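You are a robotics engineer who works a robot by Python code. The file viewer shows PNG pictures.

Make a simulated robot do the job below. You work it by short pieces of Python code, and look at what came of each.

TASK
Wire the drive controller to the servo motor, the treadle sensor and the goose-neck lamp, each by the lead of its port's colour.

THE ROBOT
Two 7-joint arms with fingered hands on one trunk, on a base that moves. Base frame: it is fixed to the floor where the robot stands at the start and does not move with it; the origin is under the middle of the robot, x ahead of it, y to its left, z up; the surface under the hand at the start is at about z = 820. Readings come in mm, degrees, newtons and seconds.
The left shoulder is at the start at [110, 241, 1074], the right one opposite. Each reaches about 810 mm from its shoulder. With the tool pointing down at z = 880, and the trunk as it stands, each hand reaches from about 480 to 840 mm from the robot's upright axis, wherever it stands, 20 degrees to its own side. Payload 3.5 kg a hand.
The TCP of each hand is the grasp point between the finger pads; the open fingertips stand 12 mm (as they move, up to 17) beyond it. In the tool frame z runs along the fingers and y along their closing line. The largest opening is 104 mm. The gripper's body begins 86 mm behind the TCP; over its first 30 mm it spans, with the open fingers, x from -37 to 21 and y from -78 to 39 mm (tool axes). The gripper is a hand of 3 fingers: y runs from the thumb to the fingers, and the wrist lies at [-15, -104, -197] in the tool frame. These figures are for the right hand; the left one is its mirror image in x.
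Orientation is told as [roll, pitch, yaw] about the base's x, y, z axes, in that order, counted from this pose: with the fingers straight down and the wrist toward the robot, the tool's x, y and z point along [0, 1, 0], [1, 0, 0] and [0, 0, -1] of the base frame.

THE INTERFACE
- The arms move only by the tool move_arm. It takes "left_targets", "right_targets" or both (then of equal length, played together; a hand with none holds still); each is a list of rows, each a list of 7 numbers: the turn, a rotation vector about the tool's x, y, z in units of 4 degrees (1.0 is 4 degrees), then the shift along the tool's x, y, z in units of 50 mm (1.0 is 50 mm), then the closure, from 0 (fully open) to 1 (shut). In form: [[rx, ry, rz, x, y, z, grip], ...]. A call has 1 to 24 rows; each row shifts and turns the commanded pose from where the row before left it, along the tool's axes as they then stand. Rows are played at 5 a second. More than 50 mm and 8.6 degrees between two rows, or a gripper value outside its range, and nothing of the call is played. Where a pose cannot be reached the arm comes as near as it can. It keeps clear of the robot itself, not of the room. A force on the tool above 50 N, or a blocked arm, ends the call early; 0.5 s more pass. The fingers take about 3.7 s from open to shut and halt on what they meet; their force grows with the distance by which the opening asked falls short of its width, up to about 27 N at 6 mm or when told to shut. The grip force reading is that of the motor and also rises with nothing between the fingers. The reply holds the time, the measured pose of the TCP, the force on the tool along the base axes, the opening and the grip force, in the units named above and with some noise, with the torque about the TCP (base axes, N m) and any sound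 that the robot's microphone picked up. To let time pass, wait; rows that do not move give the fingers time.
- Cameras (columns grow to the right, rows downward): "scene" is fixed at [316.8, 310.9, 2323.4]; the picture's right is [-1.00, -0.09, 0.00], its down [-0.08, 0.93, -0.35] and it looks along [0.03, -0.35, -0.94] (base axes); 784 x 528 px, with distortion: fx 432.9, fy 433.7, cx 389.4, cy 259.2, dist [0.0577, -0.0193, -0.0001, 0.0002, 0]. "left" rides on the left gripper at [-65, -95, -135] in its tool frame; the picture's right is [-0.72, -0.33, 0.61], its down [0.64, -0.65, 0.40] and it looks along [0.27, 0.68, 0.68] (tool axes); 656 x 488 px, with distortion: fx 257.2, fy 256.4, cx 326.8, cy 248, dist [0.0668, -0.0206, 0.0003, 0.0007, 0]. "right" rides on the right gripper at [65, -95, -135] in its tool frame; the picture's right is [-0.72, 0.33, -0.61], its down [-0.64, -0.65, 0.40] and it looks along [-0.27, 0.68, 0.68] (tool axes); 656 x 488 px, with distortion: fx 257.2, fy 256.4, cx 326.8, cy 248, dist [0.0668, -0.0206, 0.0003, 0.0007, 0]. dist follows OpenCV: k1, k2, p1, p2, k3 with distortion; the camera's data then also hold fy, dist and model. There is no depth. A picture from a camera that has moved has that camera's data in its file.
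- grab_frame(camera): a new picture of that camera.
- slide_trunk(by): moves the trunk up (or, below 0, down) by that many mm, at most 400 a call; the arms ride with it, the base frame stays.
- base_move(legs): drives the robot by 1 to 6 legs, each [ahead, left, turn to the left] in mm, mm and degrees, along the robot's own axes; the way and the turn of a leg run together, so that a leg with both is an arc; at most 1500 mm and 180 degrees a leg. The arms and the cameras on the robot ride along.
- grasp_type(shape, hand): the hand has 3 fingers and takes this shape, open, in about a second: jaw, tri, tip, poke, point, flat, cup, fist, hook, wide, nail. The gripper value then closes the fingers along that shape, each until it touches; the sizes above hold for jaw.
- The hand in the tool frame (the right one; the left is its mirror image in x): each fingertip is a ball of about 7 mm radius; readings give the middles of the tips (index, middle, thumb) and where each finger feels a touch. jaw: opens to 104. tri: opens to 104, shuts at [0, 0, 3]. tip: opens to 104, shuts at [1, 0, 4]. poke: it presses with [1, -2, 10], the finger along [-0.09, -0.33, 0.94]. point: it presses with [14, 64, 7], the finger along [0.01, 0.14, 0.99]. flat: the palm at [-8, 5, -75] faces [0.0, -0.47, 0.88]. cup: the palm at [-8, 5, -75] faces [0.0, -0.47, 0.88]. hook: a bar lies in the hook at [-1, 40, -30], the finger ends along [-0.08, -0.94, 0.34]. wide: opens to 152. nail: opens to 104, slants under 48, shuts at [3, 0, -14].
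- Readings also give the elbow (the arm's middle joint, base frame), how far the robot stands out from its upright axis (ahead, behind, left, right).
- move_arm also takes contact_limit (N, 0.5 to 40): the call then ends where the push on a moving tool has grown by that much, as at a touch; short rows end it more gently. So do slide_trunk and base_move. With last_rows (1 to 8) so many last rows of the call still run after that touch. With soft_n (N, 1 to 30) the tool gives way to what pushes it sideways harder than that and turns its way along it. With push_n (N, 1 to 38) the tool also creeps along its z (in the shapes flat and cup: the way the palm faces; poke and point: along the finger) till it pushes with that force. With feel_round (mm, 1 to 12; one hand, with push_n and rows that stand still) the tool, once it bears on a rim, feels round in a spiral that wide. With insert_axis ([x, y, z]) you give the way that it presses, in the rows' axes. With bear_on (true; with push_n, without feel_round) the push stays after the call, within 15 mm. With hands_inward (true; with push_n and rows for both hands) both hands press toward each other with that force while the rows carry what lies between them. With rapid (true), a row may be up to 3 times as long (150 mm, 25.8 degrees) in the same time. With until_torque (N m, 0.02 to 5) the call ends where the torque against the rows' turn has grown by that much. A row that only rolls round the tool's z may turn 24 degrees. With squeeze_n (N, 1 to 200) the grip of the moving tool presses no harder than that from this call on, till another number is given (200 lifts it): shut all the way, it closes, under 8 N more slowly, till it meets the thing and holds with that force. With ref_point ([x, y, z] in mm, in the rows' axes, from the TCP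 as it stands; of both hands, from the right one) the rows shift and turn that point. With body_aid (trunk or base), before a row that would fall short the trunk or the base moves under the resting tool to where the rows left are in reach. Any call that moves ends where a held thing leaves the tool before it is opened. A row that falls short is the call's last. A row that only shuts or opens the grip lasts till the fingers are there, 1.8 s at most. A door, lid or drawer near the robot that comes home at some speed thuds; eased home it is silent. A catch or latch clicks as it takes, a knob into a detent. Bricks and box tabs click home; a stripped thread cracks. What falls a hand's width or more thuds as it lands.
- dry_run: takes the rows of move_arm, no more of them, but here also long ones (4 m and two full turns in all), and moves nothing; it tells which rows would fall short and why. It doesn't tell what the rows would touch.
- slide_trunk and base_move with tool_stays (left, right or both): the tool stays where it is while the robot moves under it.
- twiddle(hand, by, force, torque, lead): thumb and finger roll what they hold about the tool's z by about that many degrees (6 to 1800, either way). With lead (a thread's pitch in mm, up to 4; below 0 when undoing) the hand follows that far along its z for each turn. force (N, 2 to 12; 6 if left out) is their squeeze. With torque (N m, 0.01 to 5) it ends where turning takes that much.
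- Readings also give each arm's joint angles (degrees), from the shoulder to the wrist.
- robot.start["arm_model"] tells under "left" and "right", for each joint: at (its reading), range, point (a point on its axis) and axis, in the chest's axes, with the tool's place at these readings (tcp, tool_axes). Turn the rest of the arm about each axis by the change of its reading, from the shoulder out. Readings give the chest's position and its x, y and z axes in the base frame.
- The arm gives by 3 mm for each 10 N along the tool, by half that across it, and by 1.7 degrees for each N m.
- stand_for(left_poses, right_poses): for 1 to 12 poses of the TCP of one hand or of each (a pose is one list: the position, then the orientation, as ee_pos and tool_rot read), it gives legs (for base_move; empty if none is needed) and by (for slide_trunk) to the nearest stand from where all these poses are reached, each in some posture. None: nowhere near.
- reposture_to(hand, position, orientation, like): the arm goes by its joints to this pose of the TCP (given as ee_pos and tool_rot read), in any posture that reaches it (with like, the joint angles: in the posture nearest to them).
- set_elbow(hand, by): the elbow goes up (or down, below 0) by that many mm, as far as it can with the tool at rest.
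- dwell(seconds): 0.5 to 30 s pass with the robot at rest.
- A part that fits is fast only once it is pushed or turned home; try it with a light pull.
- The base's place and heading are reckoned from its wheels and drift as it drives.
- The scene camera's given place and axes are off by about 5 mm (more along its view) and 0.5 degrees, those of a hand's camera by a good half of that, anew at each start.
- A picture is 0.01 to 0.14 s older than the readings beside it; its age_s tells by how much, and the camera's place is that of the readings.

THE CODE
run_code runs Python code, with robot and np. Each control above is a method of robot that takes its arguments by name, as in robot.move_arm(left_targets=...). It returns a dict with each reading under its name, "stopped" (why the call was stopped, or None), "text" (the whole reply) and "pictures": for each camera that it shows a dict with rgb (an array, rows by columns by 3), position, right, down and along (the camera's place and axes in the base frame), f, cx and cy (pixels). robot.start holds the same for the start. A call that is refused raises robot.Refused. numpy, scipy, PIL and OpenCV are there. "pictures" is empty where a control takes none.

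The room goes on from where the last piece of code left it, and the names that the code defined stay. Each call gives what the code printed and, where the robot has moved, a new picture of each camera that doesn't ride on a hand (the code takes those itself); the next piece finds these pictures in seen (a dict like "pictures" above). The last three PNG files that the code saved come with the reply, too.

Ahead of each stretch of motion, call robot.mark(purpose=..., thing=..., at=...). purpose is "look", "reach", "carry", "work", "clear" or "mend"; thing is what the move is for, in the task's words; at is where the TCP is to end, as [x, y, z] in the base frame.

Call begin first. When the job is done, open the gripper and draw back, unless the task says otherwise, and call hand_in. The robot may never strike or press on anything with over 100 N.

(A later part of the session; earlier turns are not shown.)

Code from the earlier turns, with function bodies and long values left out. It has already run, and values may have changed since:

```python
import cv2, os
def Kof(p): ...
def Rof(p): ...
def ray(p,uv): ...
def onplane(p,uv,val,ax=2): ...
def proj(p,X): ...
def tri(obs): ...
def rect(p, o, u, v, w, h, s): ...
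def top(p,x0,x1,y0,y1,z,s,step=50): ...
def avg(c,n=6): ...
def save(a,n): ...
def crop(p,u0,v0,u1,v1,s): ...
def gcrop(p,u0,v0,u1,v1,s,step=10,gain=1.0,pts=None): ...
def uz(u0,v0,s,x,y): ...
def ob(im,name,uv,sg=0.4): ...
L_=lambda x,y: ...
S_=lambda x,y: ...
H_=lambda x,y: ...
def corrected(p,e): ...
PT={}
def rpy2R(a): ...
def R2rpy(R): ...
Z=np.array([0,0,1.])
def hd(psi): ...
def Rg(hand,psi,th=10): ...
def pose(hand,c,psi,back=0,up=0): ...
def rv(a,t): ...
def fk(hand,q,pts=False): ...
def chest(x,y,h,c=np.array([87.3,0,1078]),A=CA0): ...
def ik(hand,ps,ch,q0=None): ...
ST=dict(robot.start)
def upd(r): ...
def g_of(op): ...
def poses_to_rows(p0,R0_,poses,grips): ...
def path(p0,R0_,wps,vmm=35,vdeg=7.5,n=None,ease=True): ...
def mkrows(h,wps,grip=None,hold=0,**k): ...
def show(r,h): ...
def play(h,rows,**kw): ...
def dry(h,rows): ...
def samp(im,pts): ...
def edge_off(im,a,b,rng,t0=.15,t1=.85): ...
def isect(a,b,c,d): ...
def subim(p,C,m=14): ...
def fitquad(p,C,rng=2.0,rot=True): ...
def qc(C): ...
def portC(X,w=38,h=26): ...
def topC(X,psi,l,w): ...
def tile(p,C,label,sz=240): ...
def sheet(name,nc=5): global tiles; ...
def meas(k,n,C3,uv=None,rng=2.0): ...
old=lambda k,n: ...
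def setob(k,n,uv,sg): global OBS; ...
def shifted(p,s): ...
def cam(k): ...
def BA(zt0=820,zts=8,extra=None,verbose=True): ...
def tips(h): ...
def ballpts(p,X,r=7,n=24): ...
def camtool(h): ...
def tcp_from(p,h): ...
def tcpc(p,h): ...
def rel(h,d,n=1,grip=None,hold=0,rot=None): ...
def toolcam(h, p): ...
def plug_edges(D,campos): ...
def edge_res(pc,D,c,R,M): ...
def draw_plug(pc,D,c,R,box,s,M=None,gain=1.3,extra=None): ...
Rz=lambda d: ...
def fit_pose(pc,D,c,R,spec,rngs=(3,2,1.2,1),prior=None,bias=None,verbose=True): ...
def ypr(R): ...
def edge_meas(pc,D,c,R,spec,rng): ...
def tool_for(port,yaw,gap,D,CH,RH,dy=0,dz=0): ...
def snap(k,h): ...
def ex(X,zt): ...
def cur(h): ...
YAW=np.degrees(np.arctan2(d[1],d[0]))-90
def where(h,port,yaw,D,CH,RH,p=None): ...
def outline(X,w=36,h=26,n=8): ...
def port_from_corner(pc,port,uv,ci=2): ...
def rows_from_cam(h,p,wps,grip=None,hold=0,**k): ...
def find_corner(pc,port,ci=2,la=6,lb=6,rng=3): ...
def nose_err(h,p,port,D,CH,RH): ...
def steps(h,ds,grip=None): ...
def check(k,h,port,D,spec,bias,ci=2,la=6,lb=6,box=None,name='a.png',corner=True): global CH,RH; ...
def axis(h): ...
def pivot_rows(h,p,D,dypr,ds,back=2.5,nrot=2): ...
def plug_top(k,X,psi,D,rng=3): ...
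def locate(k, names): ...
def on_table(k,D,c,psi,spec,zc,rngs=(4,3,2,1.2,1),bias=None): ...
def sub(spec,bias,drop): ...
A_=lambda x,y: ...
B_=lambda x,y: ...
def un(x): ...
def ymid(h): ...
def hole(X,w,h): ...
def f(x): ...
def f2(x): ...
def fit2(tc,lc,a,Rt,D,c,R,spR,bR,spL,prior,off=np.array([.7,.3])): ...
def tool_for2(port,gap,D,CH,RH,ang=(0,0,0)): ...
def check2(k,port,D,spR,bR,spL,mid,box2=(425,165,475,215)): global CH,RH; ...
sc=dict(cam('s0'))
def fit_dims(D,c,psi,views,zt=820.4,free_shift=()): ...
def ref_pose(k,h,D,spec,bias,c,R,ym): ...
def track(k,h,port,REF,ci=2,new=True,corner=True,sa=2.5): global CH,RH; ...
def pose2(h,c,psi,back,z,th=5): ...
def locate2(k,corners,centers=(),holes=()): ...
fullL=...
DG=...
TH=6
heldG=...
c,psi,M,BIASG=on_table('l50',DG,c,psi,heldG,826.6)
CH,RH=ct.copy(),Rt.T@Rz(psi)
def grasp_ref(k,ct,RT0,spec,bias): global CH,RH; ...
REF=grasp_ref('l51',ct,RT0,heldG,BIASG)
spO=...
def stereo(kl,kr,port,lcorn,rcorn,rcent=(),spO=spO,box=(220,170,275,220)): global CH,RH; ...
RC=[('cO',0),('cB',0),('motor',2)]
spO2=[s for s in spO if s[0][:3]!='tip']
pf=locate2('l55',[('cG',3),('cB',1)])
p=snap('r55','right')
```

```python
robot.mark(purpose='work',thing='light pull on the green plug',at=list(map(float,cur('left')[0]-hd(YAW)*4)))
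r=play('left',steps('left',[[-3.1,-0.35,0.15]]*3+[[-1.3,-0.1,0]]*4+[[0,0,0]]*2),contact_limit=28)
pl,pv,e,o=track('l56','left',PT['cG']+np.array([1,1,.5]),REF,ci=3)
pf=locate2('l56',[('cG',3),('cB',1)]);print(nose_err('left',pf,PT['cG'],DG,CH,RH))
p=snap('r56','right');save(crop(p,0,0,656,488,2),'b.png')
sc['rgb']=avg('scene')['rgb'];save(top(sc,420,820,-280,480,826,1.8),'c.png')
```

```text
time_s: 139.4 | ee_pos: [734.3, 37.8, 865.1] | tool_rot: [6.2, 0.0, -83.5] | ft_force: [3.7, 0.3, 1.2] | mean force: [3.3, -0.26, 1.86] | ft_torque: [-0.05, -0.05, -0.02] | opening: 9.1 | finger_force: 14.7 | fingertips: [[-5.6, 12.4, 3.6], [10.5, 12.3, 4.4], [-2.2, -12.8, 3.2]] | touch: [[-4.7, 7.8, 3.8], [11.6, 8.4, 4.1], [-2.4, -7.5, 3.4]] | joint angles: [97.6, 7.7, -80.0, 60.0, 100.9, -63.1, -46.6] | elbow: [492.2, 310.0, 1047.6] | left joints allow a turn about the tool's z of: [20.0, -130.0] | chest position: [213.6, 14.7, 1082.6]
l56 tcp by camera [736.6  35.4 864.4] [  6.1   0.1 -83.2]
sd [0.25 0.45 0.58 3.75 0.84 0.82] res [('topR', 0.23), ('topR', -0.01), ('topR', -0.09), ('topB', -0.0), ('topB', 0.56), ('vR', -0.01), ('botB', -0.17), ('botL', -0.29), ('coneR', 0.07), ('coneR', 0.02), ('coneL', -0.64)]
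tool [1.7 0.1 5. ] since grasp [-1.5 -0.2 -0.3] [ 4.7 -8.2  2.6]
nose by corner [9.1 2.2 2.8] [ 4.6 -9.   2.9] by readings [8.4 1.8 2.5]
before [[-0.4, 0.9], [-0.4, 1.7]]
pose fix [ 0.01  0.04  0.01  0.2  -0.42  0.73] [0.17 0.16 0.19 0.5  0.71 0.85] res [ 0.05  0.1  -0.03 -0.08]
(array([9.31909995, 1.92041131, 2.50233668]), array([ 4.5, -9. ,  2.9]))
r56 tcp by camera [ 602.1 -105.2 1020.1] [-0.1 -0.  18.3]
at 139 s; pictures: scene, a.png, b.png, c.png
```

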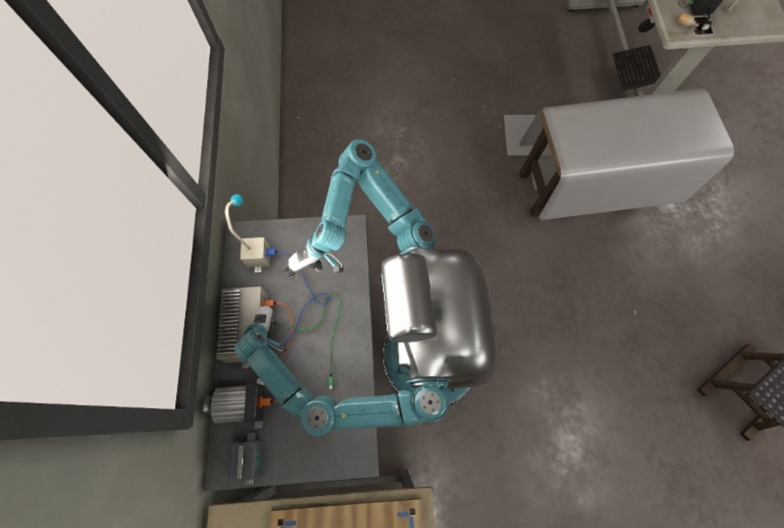

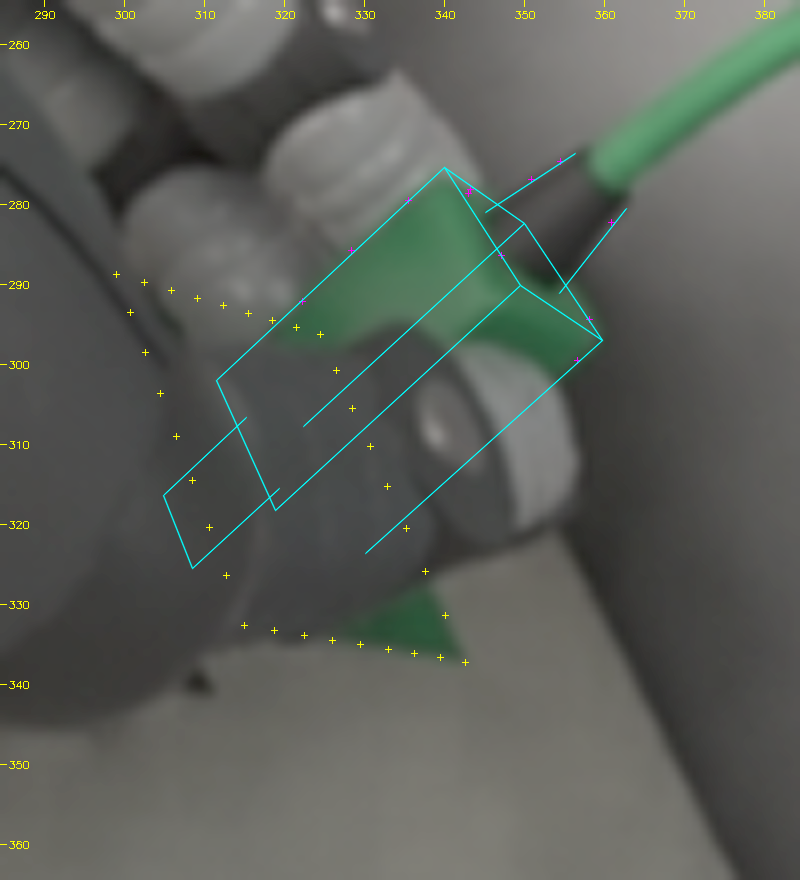

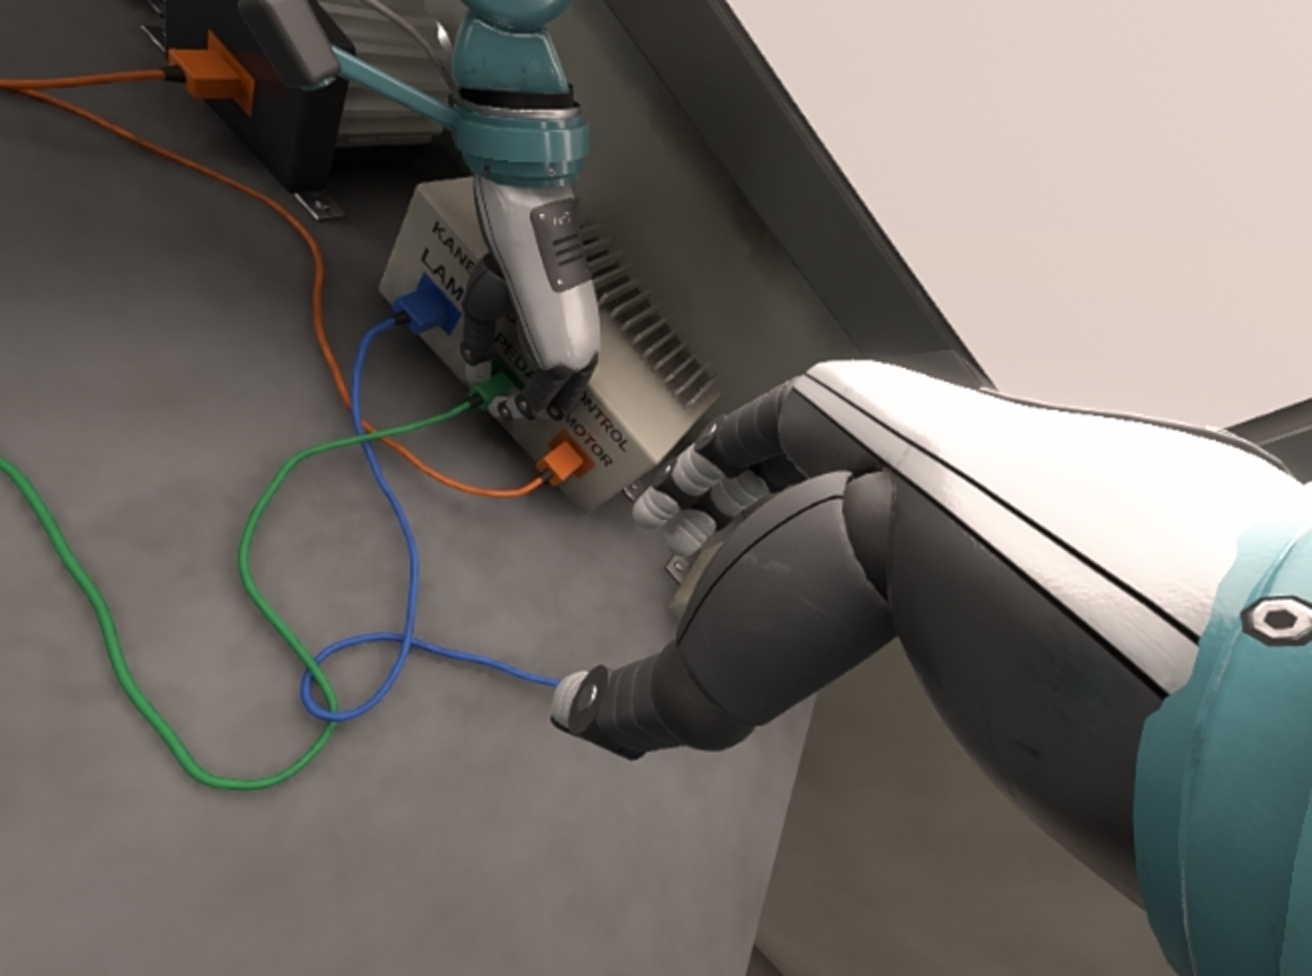

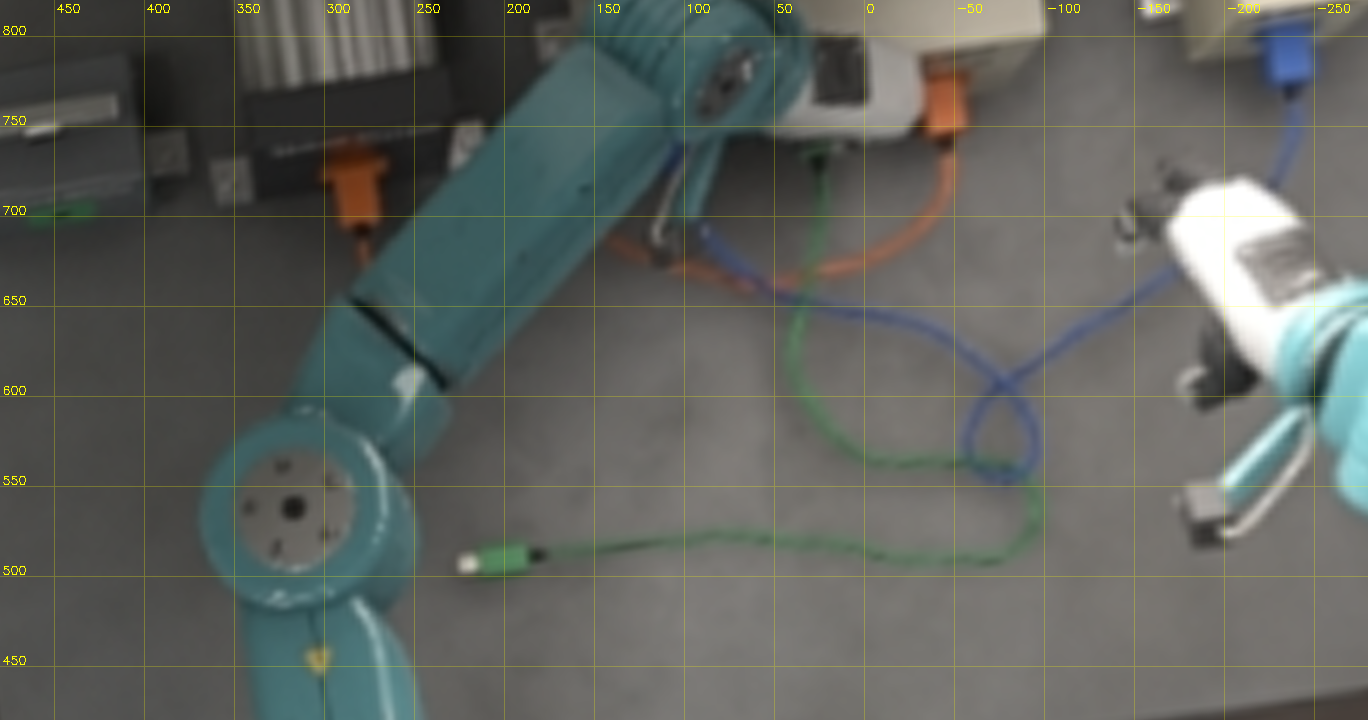

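```python
g2=np.array([507,203,826.6]);ps2=98
LP=[pose2('left',g2,ps2,4,833,6),pose2('left',g2,ps2,4,890,6),pose2('left',PT['tread'],YAW-4,-10,865,6)]
for x in (85,100,115):
    print(x,[(y,[(round(m-e_),round(q[3])) for q,e_,m in [ik('left',p_,chest(x,y,8)) for p_ in LP]]) for y in (90,120,150,180)])
```

```text
85 [(90, [(15, 129), (14, 130), (30, 36)]), (120, [(19, 125), (18, 126), (33, 44)]), (150, [(23, 121), (23, 121), (36, 50)]), (180, [(20, 116), (22, 116), (39, 54)])]
100 [(90, [(12, 132), (11, 133), (31, 47)]), (120, [(16, 128), (15, 129), (35, 53)]), (150, [(20, 123), (20, 124), (39, 57)]), (180, [(20, 118), (21, 119), (41, 61)])]
115 [(90, [(9, 135), (8, 136), (34, 55)]), (120, [(13, 131), (13, 131), (39, 60)]), (150, [(18, 126), (17, 127), (42, 64)]), (180, [(18, 121), (20, 121), (44, 67)])]
at 139 s; pictures: none, as the robot has not moved
```

```python
robot.mark(purpose='clear',thing='green plug in the drive controller',at=[575,78,915])
r=play('left',[[0,0,0,0,0,0,g_of(25)]])
R=rv(hd(ps2),np.radians(-1.3))@Rg('left',ps2,TH);gp=g2-hd(ps2)*4.2;gp[2]=832.4
p0,R_0=cur('left')
rows=mkrows('left',[(p0+Z*22-hd(YAW)*12,R_0),(np.array([660,55,912.]),Rg('left',50,TH)),(np.array([575,78,915.]),R)],vmm=26)
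t=robot.dry_run(left_targets=rows)['text'];print(len(rows),t);assert 'every row is in reach' in t
r=play('left',rows)
robot.mark(purpose='reach',thing='green lead, second plug',at=list(map(float,gp)))
r=upd(robot.base_move(legs=[[4,126,0]]));CURST=4;print(ST['robot x, y, heading'],r['stopped'])
pl=snap('l57','left');save(crop(pl,0,0,656,488,2),'a.png');p=snap('r57','right');save(crop(p,0,0,656,488,2),'b.png')
```

```text
time_s: 140.8 | ee_pos: [734.5, 36.7, 864.7] | tool_rot: [5.9, 0.0, -83.4] | ft_force: [0.4, -0.4, 0.4] | mean force: [1.13, -0.17, 0.67] | ft_torque: [0.01, 0.02, 0.03] | opening: 22.3 | finger_force: 0.1 | fingertips: [[-5.1, 20.4, 5.0], [10.5, 19.1, 3.8], [0.2, -20.3, 2.6]] | joint angles: [97.5, 7.8, -80.1, 60.2, 100.9, -63.1, -46.5] | elbow: [492.2, 310.0, 1047.6] | left joints allow a turn about the tool's z of: [20.0, -130.0] | chest position: [213.3, 14.7, 1082.6]
15 every row is in reach
left fingertips at the last pose, as now bent (base frame): [[595.0, 77.0, 910.0], [592.0, 92.0, 913.0], [555.0, 75.0, 912.0]]
time_s: 144.3 | ee_pos: [574.5, 78.7, 915.2] | tool_rot: [5.8, -1.1, 8.0] | ft_force: [-0.7, -0.3, 0.4] | ft_torque: [-0.03, 0.0, 0.02] | opening: 21.9 | finger_force: 0.0 | fingertips: [[-6.3, 18.4, 5.1], [10.5, 19.1, 3.8], [0.1, -20.1, 2.9]] | joint angles: [115.5, 13.2, -92.7, 121.5, 64.1, -100.4, 103.9] | elbow: [484.6, 337.9, 1133.1] | left joints allow a turn about the tool's z of: [240.0, -100.0] | chest position: [213.2, 14.7, 1083.0]
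[110.5, 126.2, 7.7] None
l57 tcp by camera [560.2 202.  913.7] [ 5.8 -1.2  7.8]
r57 tcp by camera [ 586.4   18.  1020.9] [-0.1 -0.  18.2]
at 146 s; pictures: scene, a.png, b.png
```

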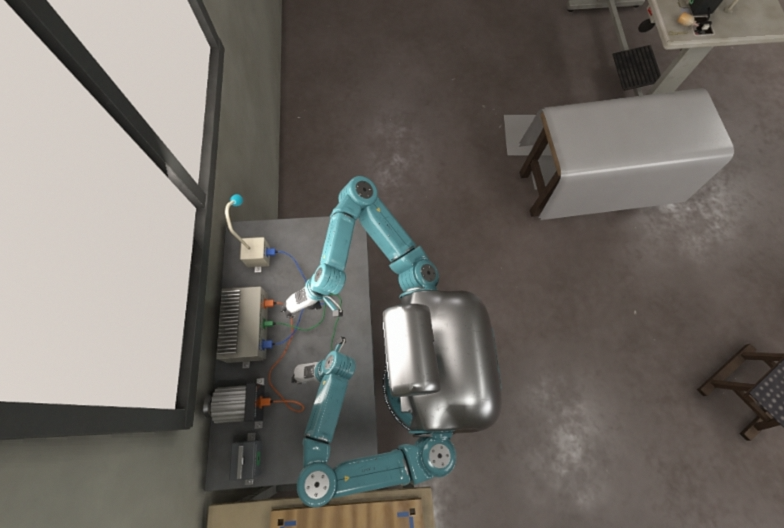

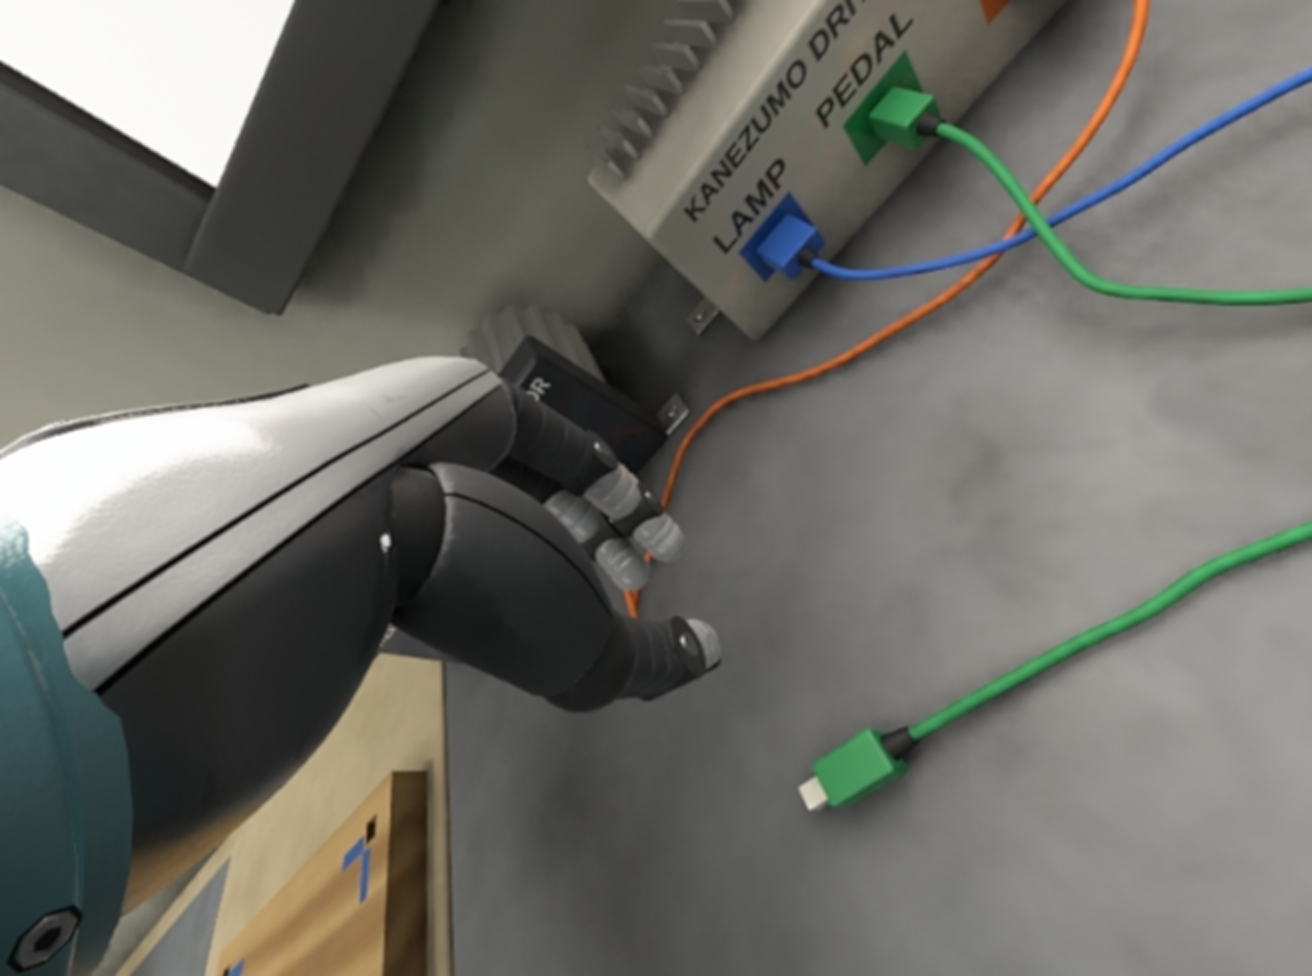

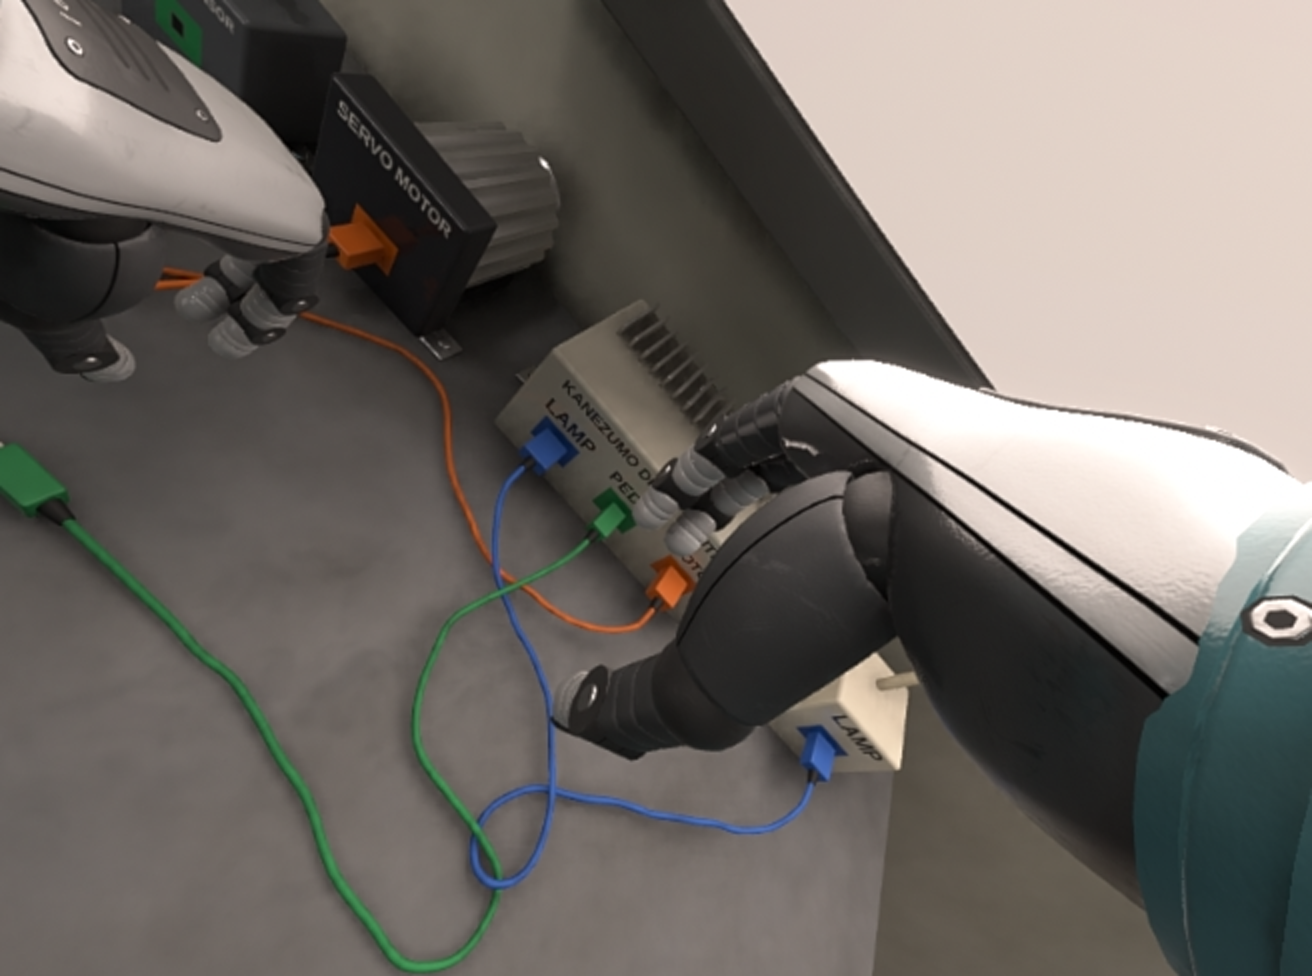

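```python
import inspect
print(fullL, heldG, BIASG, DG, g2, np.degrees(ps2) if abs(ps2)<7 else ps2, YAW, TH)
```

```text
[('topR', 0.1, 0.45), ('topR', 0.55, 0.9), ('topL', 0.1, 0.45), ('topL', 0.55, 0.9), ('topB', 0.6, 0.9), ('topB', 0.09999999999999998, 0.4), ('topF', 0.75, 0.9), ('topF', 0.09999999999999998, 0.4), ('vR', 0.2, 0.8), ('botB', 0.06999999999999995, 0.25), ('botL', 0.1, 0.45), ('botL', 0.55, 0.9), ('coneR', 0.15, 0.4), ('coneR', 0.6, 0.85), ('coneL', 0.15, 0.4), ('coneL', 0.6, 0.85)] [('topR', 0.06, 0.25), ('topR', 0.3, 0.5), ('topR', 0.55, 0.7), ('topB', 0.1, 0.4), ('topB', 0.6, 0.9), ('vR', 0.15, 0.55), ('vL', 0.3, 0.8), ('botB', 0.07, 0.27), ('botL', 0.04, 0.16), ('coneR', 0.4, 0.65), ('coneR', 0.7, 0.98), ('coneL', 0.65, 0.98)] [ 0.06896856  0.19666866 -0.09218764 -0.01403281  0.04783818  0.27179551
  0.01363957  0.27013464  0.37034394  0.1438414   0.05659291  0.00255362] {'l': np.float64(27.553578373975853), 'w': np.float64(14.786061756392368), 'h': np.float64(12.310700535149783), 'tl': np.float64(10.301678946545817), 'tw': np.float64(8.097157333005061), 'th': np.float64(7.477631863925252), 'r0': np.float64(4.520920703412026), 'r1': np.float64(3.1004180579930716)} [507.  203.  826.6] 98 8.454355524522583 6
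at 146 s; pictures: none, as the robot has not moved
```

```python
pl=snap('l58','left')
save(cv2.resize(pl['rgb'],None,fx=2,fy=2,interpolation=cv2.INTER_CUBIC),'b.png')
X=onplane(cam('l58'),np.array([425,383.]),832.7);print(X)
save(draw_plug(cam('l58'),DG,np.r_[X[:2],826.6],Rz(98),(370,330,480,440),8),'a.png')
sc['rgb']=avg('scene')['rgb']
save(top(sc,400,900,-320,560,825,1.3),'c.png')
print(ST['text'] if 'text' in ST else ST)
```

```text
l58 tcp by camera [560.2 202.  913.7] [ 5.8 -1.2  7.8]
[509.67008539 202.4233872  832.7       ]
time_s: 145.8
left_ee_pos: [558.5, 201.0, 915.6]
left_tool_rot: [5.8, -1.3, 7.7]
left_ft_force: [0.1, 0.0, -0.4]
left_ft_torque: [0.0, 0.03, 0.0]
left_opening: 21.9
left_finger_force: 0.0
left_shape: jaw
left_fingertips: [[-6.3, 18.4, 5.1], [10.5, 19.1, 3.8], [0.1, -20.1, 2.9]]
left_joint angles: [115.4, 13.2, -92.8, 121.5, 64.0, -100.4, 103.9]
left_elbow: [471.1, 462.9, 1135.2]
right_ee_pos: [587.6, 18.0, 1019.4]
right_tool_rot: [-0.1, 0.1, 18.1]
right_ft_force: [0.4, 0.3, -0.9]
right_ft_torque: [-0.03, 0.02, -0.01]
right_opening: 58.1
right_finger_force: 0.0
right_shape: jaw
right_fingertips: [[6.2, 36.7, 4.8], [-11.4, 37.1, 3.4], [0.7, -38.1, 3.1]]
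right_joint angles: [135.6, 55.0, -92.1, 132.1, 84.8, -81.4, 69.0]
right_elbow: [447.7, -303.0, 1178.7]
trunk travel left (down, up): [-177.0, 578.0]
robot x, y, heading: [110.5, 126.2, 7.7]
stands out: [529.0, 240.0, 342.0, 532.0]
chest position: [198.1, 136.9, 1083.5]
chest axes: [[0.9596, 0.1345, -0.2471], [-0.1389, 0.9903, -0.0005], [0.2447, 0.0348, 0.969]]
at 146 s; pictures: b.png, a.png, c.png
```

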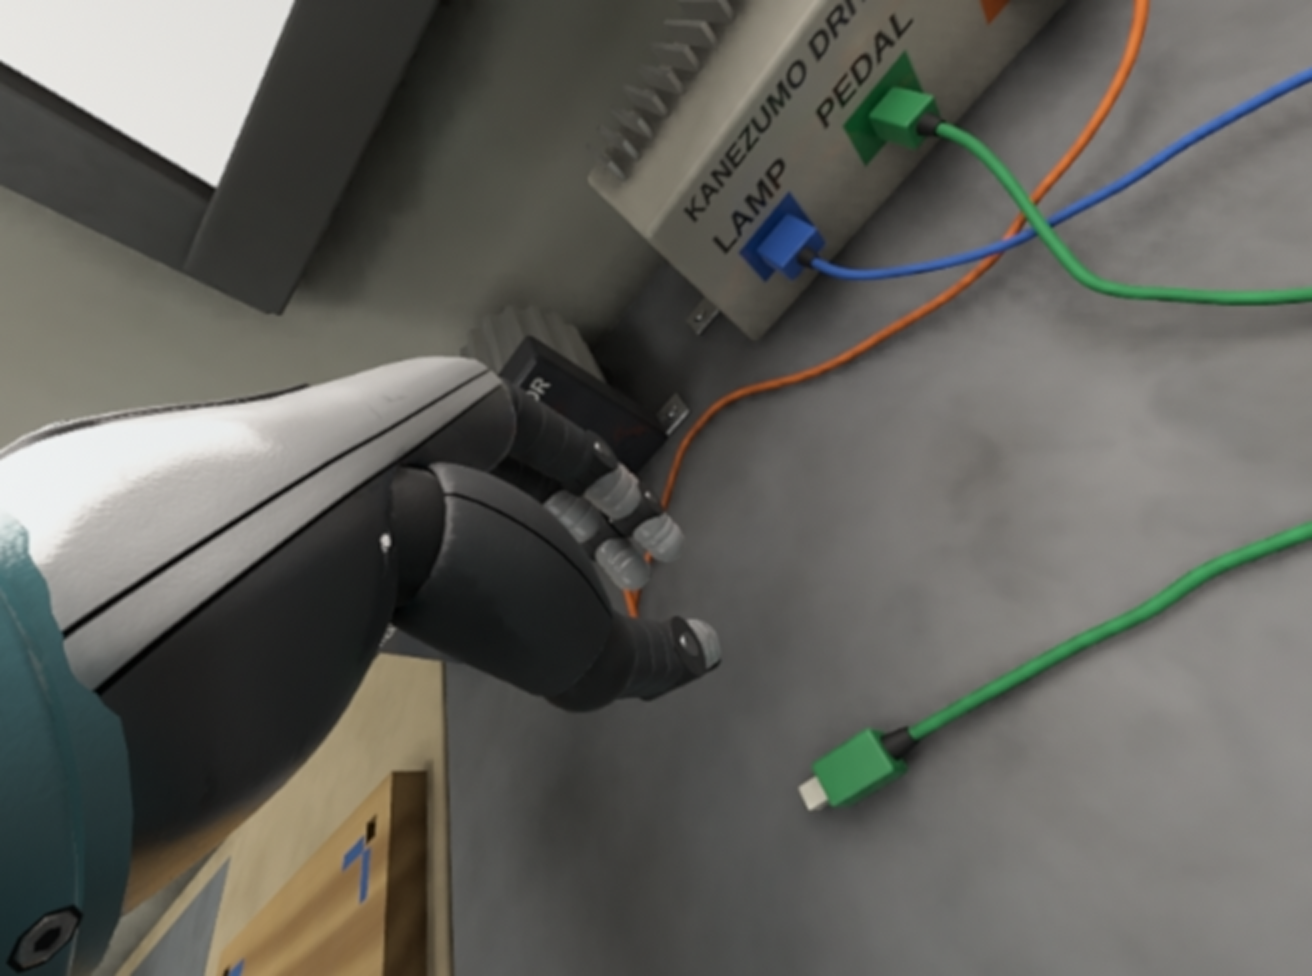

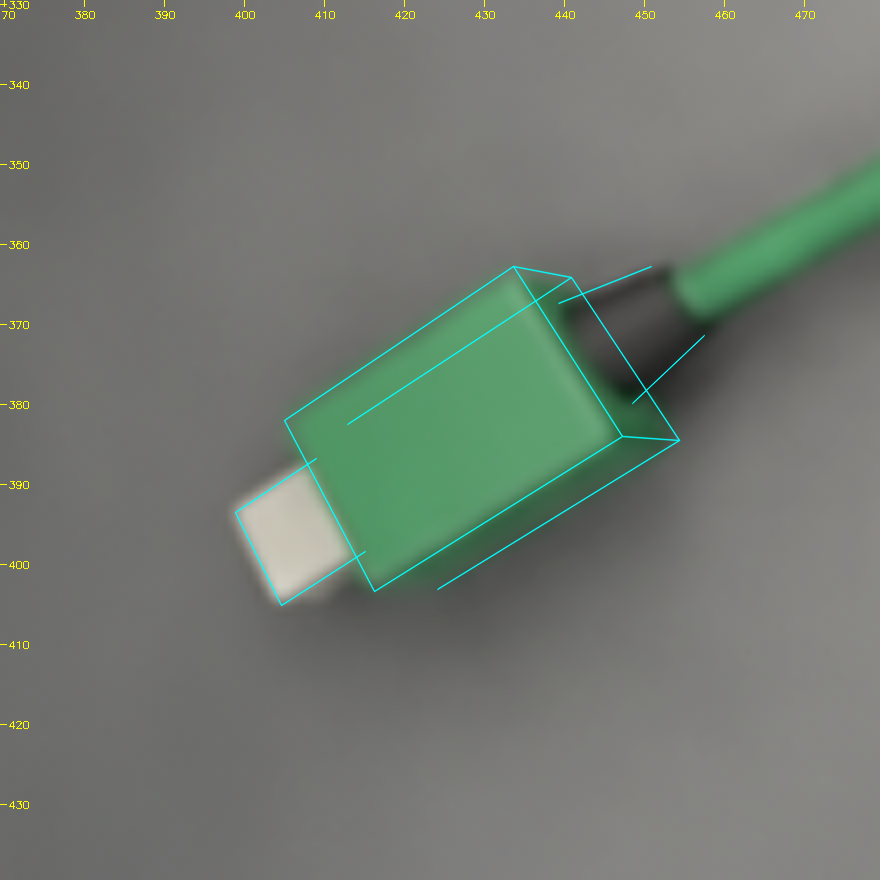

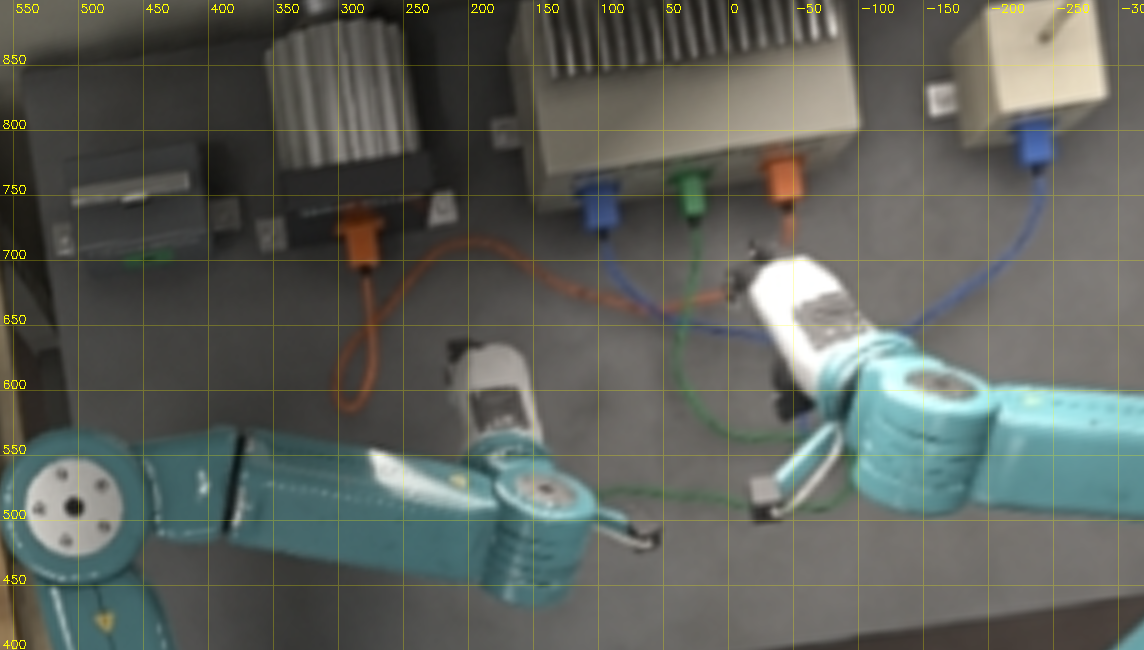

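```python
c,psi,M,res=on_table('l58',DG,np.r_[X[:2],826.6],98,fullL,826.6)
print(np.round(res,2))
save(draw_plug(cam('l58'),DG,c,Rz(psi),(370,330,480,440),8,M),'a.png')
R=rv(hd(psi),np.radians(-1.3))@Rg('left',psi,TH);gp=c-hd(psi)*4.2;gp[2]=832
print(R2rpy(R),gp, R.T@(c-gp), ymid('left'))
rows=rows_from_cam('left',pl,[(gp+Z*14,R)],vmm=14)
dry('left',rows)
pr=snap('r58','right');save(cv2.resize(pr['rgb'],None,fx=2,fy=2,interpolation=cv2.INTER_CUBIC),'b.png')
```

```text
sd [0.05 0.09 0.05 0.06 0.06 0.25] res [('topR', -0.07), ('topR', -0.07), ('topL', 0.26), ('topL', 0.16), ('topB', -0.13), ('topB', -0.09), ('topF', -0.03), ('topF', 0.17), ('vR', 0.72), ('botB', 0.34), ('botL', 0.09), ('botL', -0.07), ('coneR', -0.08), ('coneR', -0.04), ('coneL', -0.0), ('coneL', 0.4)]
plug [509.7 202.7 826.6] [97.1  0.   0. ]
[-0.07 -0.07  0.26  0.16 -0.13 -0.09 -0.03  0.17  0.72  0.34  0.09 -0.07
 -0.08 -0.04 -0.    0.4 ]
[ 6.  -1.3  7.1] [510.21665955 198.52468852 832.        ] [ 3.61241718 -0.12256943  5.8105898 ] -0.7166666666666668
8 rows: every row is in reach
left fingertips at the last pose, as now bent (base frame): [[529.0, 195.0, 842.0], [527.0, 211.0, 845.0], [489.0, 196.0, 844.0]]
r58 tcp by camera [ 586.4   18.  1020.9] [-0.1 -0.  18.2]
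at 146 s; pictures: scene, a.png, b.png
```

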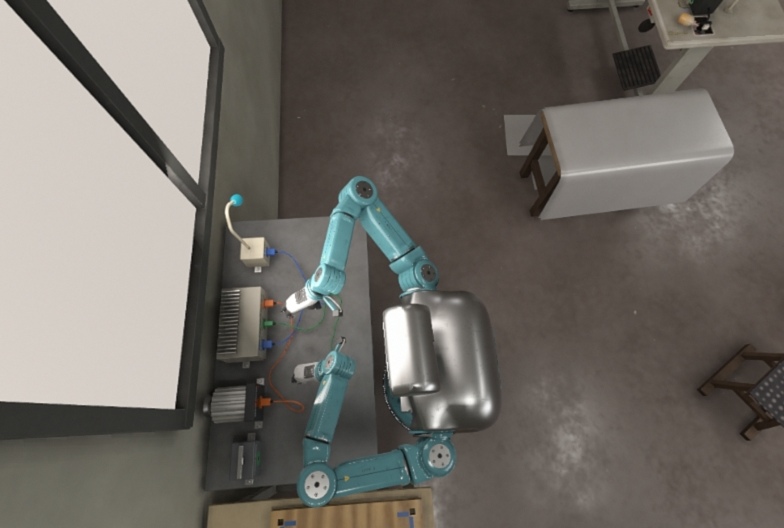

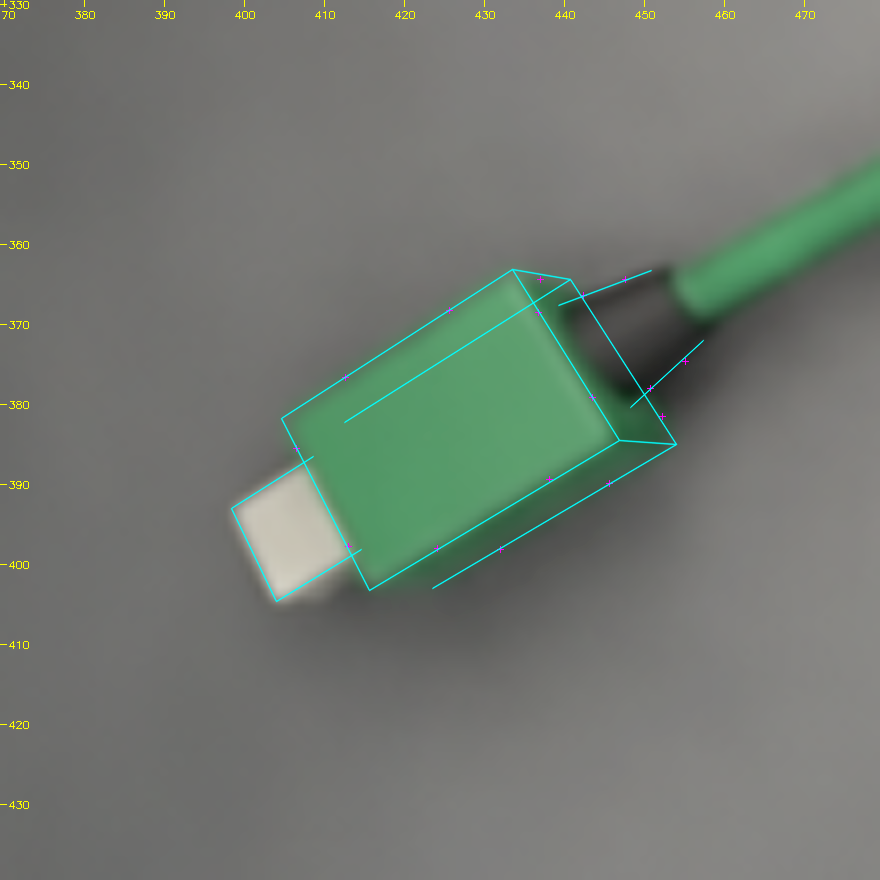

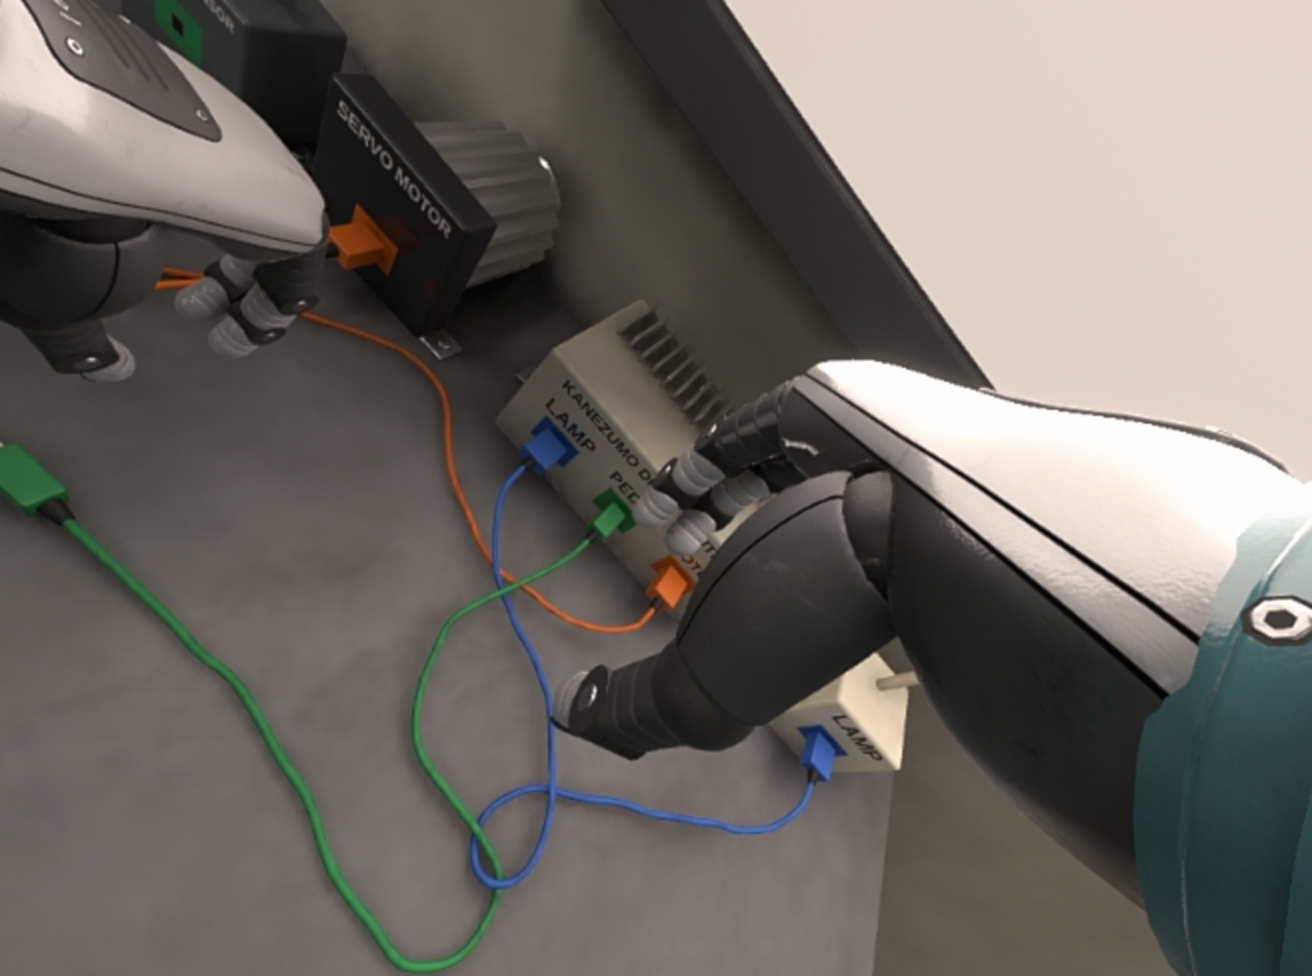

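```python
pc=cam('r58')
G=[(592,538,860),(560,565,853),(500,595,836),(450,620,824),(425,665,823),(417,730,823),(430,775,824),(470,820,828),(495,865,824),(495,910,823),(465,955,823),(415,968,823),(385,945,823),(335,880,823),(300,790,823),(240,685,823),(200,655,823),(65,520,826)]
B=[(523,468,860),(503,495,850),(496,560,832),(520,640,823),(548,700,823),(553,790,828),(540,850,830),(510,884,830),(480,875,826),(480,820,823),(520,792,823),(560,794,823),(620,803,823),(660,817,823),(750,831,825),(795,818,845),(812,783,860)]
for L in (G,B):
    W=np.array([onplane(pc,np.array([u/2,v/2]),z) for u,v,z in L]);print(W.round(0).tolist(),np.linalg.norm(np.diff(W,axis=0),axis=1).sum())
```

```text
[[716.0, 30.0, 860.0], [685.0, 28.0, 853.0], [646.0, 36.0, 836.0], [616.0, 42.0, 824.0], [590.0, 29.0, 823.0], [568.0, 3.0, 823.0], [560.0, -20.0, 824.0], [561.0, -52.0, 828.0], [559.0, -81.0, 824.0], [548.0, -97.0, 823.0], [528.0, -98.0, 823.0], [510.0, -82.0, 823.0], [507.0, -63.0, 823.0], [507.0, -25.0, 823.0], [516.0, 18.0, 823.0], [522.0, 76.0, 823.0], [517.0, 97.0, 823.0], [510.0, 178.0, 826.0]] 583.0867654610814
[[703.0, 99.0, 860.0], [684.0, 90.0, 850.0], [661.0, 57.0, 832.0], [646.0, 3.0, 823.0], [637.0, -39.0, 823.0], [604.0, -79.0, 828.0], [579.0, -94.0, 830.0], [558.0, -92.0, 830.0], [551.0, -77.0, 826.0], [566.0, -58.0, 823.0], [591.0, -65.0, 823.0], [608.0, -86.0, 823.0], [636.0, -123.0, 823.0], [653.0, -153.0, 823.0], [704.0, -222.0, 825.0], [730.0, -239.0, 845.0], [752.0, -228.0, 860.0]] 595.7022563413216
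at 146 s; pictures: none, as the robot has not moved
```

```python
robot.mark(purpose='reach',thing='green lead, second plug',at=[float(v) for v in gp])
rows=rows_from_cam('left',pl,[(gp+Z*40+np.array([10,0,0]),R),(gp+Z*15,R)],vmm=18)
r=play('left',rows)
pl=snap('l59','left')
save(draw_plug(cam('l59'),DG,c,Rz(psi),(300,250,410,360),8,gain=1.6),'a.png')
```

```text
time_s: 147.7 | ee_pos: [509.7, 197.4, 847.6] | tool_rot: [5.8, -1.4, 7.2] | ft_force: [-0.2, -0.6, 0.4] | ft_torque: [-0.01, 0.02, 0.01] | opening: 21.9 | finger_force: 0.0 | fingertips: [[-6.3, 18.4, 5.1], [10.5, 19.1, 3.8], [0.1, -20.1, 2.9]] | joint angles: [112.0, 9.0, -103.0, 130.2, 57.8, -100.3, 118.9] | elbow: [478.6, 437.9, 1112.5] | left joints allow a turn about the tool's z of: [270.0, -60.0] | chest position: [199.2, 137.4, 1081.4]
l59 tcp by camera [509.8 198.  847.7] [ 5.8 -1.1  7.3]
at 148 s; pictures: scene, a.png
```

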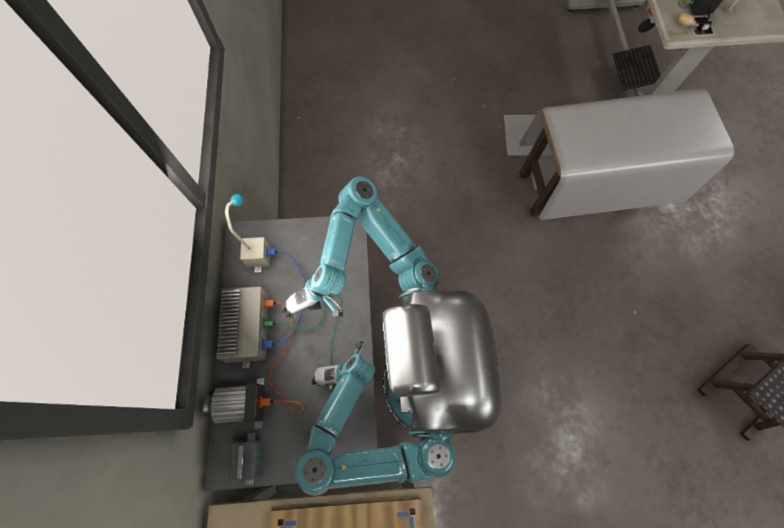

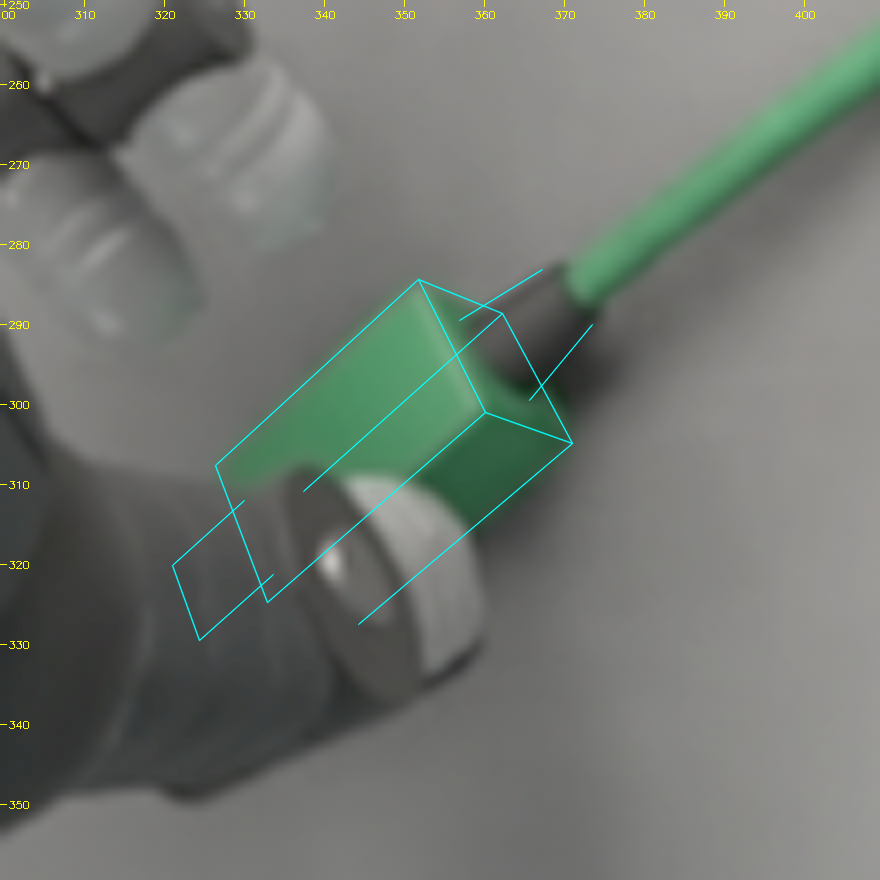

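```python
c,psi,M,res=on_table('l59',DG,c,psi,heldG,826.6,rngs=(2,1.5,1.2,1))
psi=.5*(psi+97.1)
R=rv(hd(psi),np.radians(-1.3))@Rg('left',psi,TH);gp=c-hd(psi)*4.0;gp[2]=832
print(gp,R.T@(c-gp))
rows=rows_from_cam('left',pl,[(gp,R)],n=4,ease=False)
r=play('left',rows,contact_limit=3);print(r['stopped'])
pl=snap('l60','left')
c,psi,M,res=on_table('l60',DG,c,psi,heldG,826.6,rngs=(3,2,1.2,1))
a,Rt=tcpc(pl,'left');ct=Rt.T@(c-a);RT0=Rt.T@Rz(psi);print(ct,ymid('left'))
save(draw_plug(cam('l60'),DG,c,Rz(psi),(285,245,395,355),8,M,gain=1.6),'a.png')
```

```text
sd [0.11 0.09 0.05 0.06 0.06 0.42] res [('topR', 0.12), ('topR', 0.13), ('topR', 0.02), ('topB', 0.01), ('topB', -0.04), ('vR', 0.68), ('vL', -0.81), ('botB', 0.04), ('botL', -0.02), ('coneR', 0.13), ('coneR', 0.02), ('coneL', 0.09)]
plug [509.5 202.4 826.6] [97.2 -0.  -0. ]
[509.97197054 198.46484037 832.        ] [ 3.41384795 -0.12249667  5.78649538]
time_s: 149.1 | ee_pos: [510.5, 197.7, 833.0] | tool_rot: [6.4, -1.3, 7.2] | ft_force: [-0.6, 0.5, 0.8] | ft_torque: [0.0, 0.03, 0.0] | opening: 22.0 | finger_force: 0.0 | fingertips: [[-6.3, 18.4, 5.1], [10.5, 19.1, 3.8], [0.1, -20.1, 2.9]] | touch: [-, -, [-3.2, -23.8, 12.4]] | joint angles: [110.4, 8.3, -105.0, 129.4, 55.6, -100.0, 119.3] | elbow: [479.9, 434.5, 1100.5] | left joints allow a turn about the tool's z of: [270.0, -60.0] | chest position: [199.1, 137.5, 1081.5]
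None
l60 tcp by camera [510.  197.3 832. ] [ 6.3 -1.2  7.3]
sd [0.11 0.09 0.05 0.06 0.06 0.41] res [('topR', 0.23), ('topR', 0.06), ('topR', 0.03), ('topB', -0.03), ('topB', -0.04), ('vR', 0.41), ('vL', -0.13), ('botB', 0.47), ('botL', 0.06), ('coneR', 0.16), ('coneR', 0.16), ('coneL', -0.01)]
plug [508.8 200.9 826.6] [96.9 -0.  -0. ]
[ 3.08212255 -0.88380694  5.76124927] -0.7166666666666668
at 149 s; pictures: scene, a.png
```

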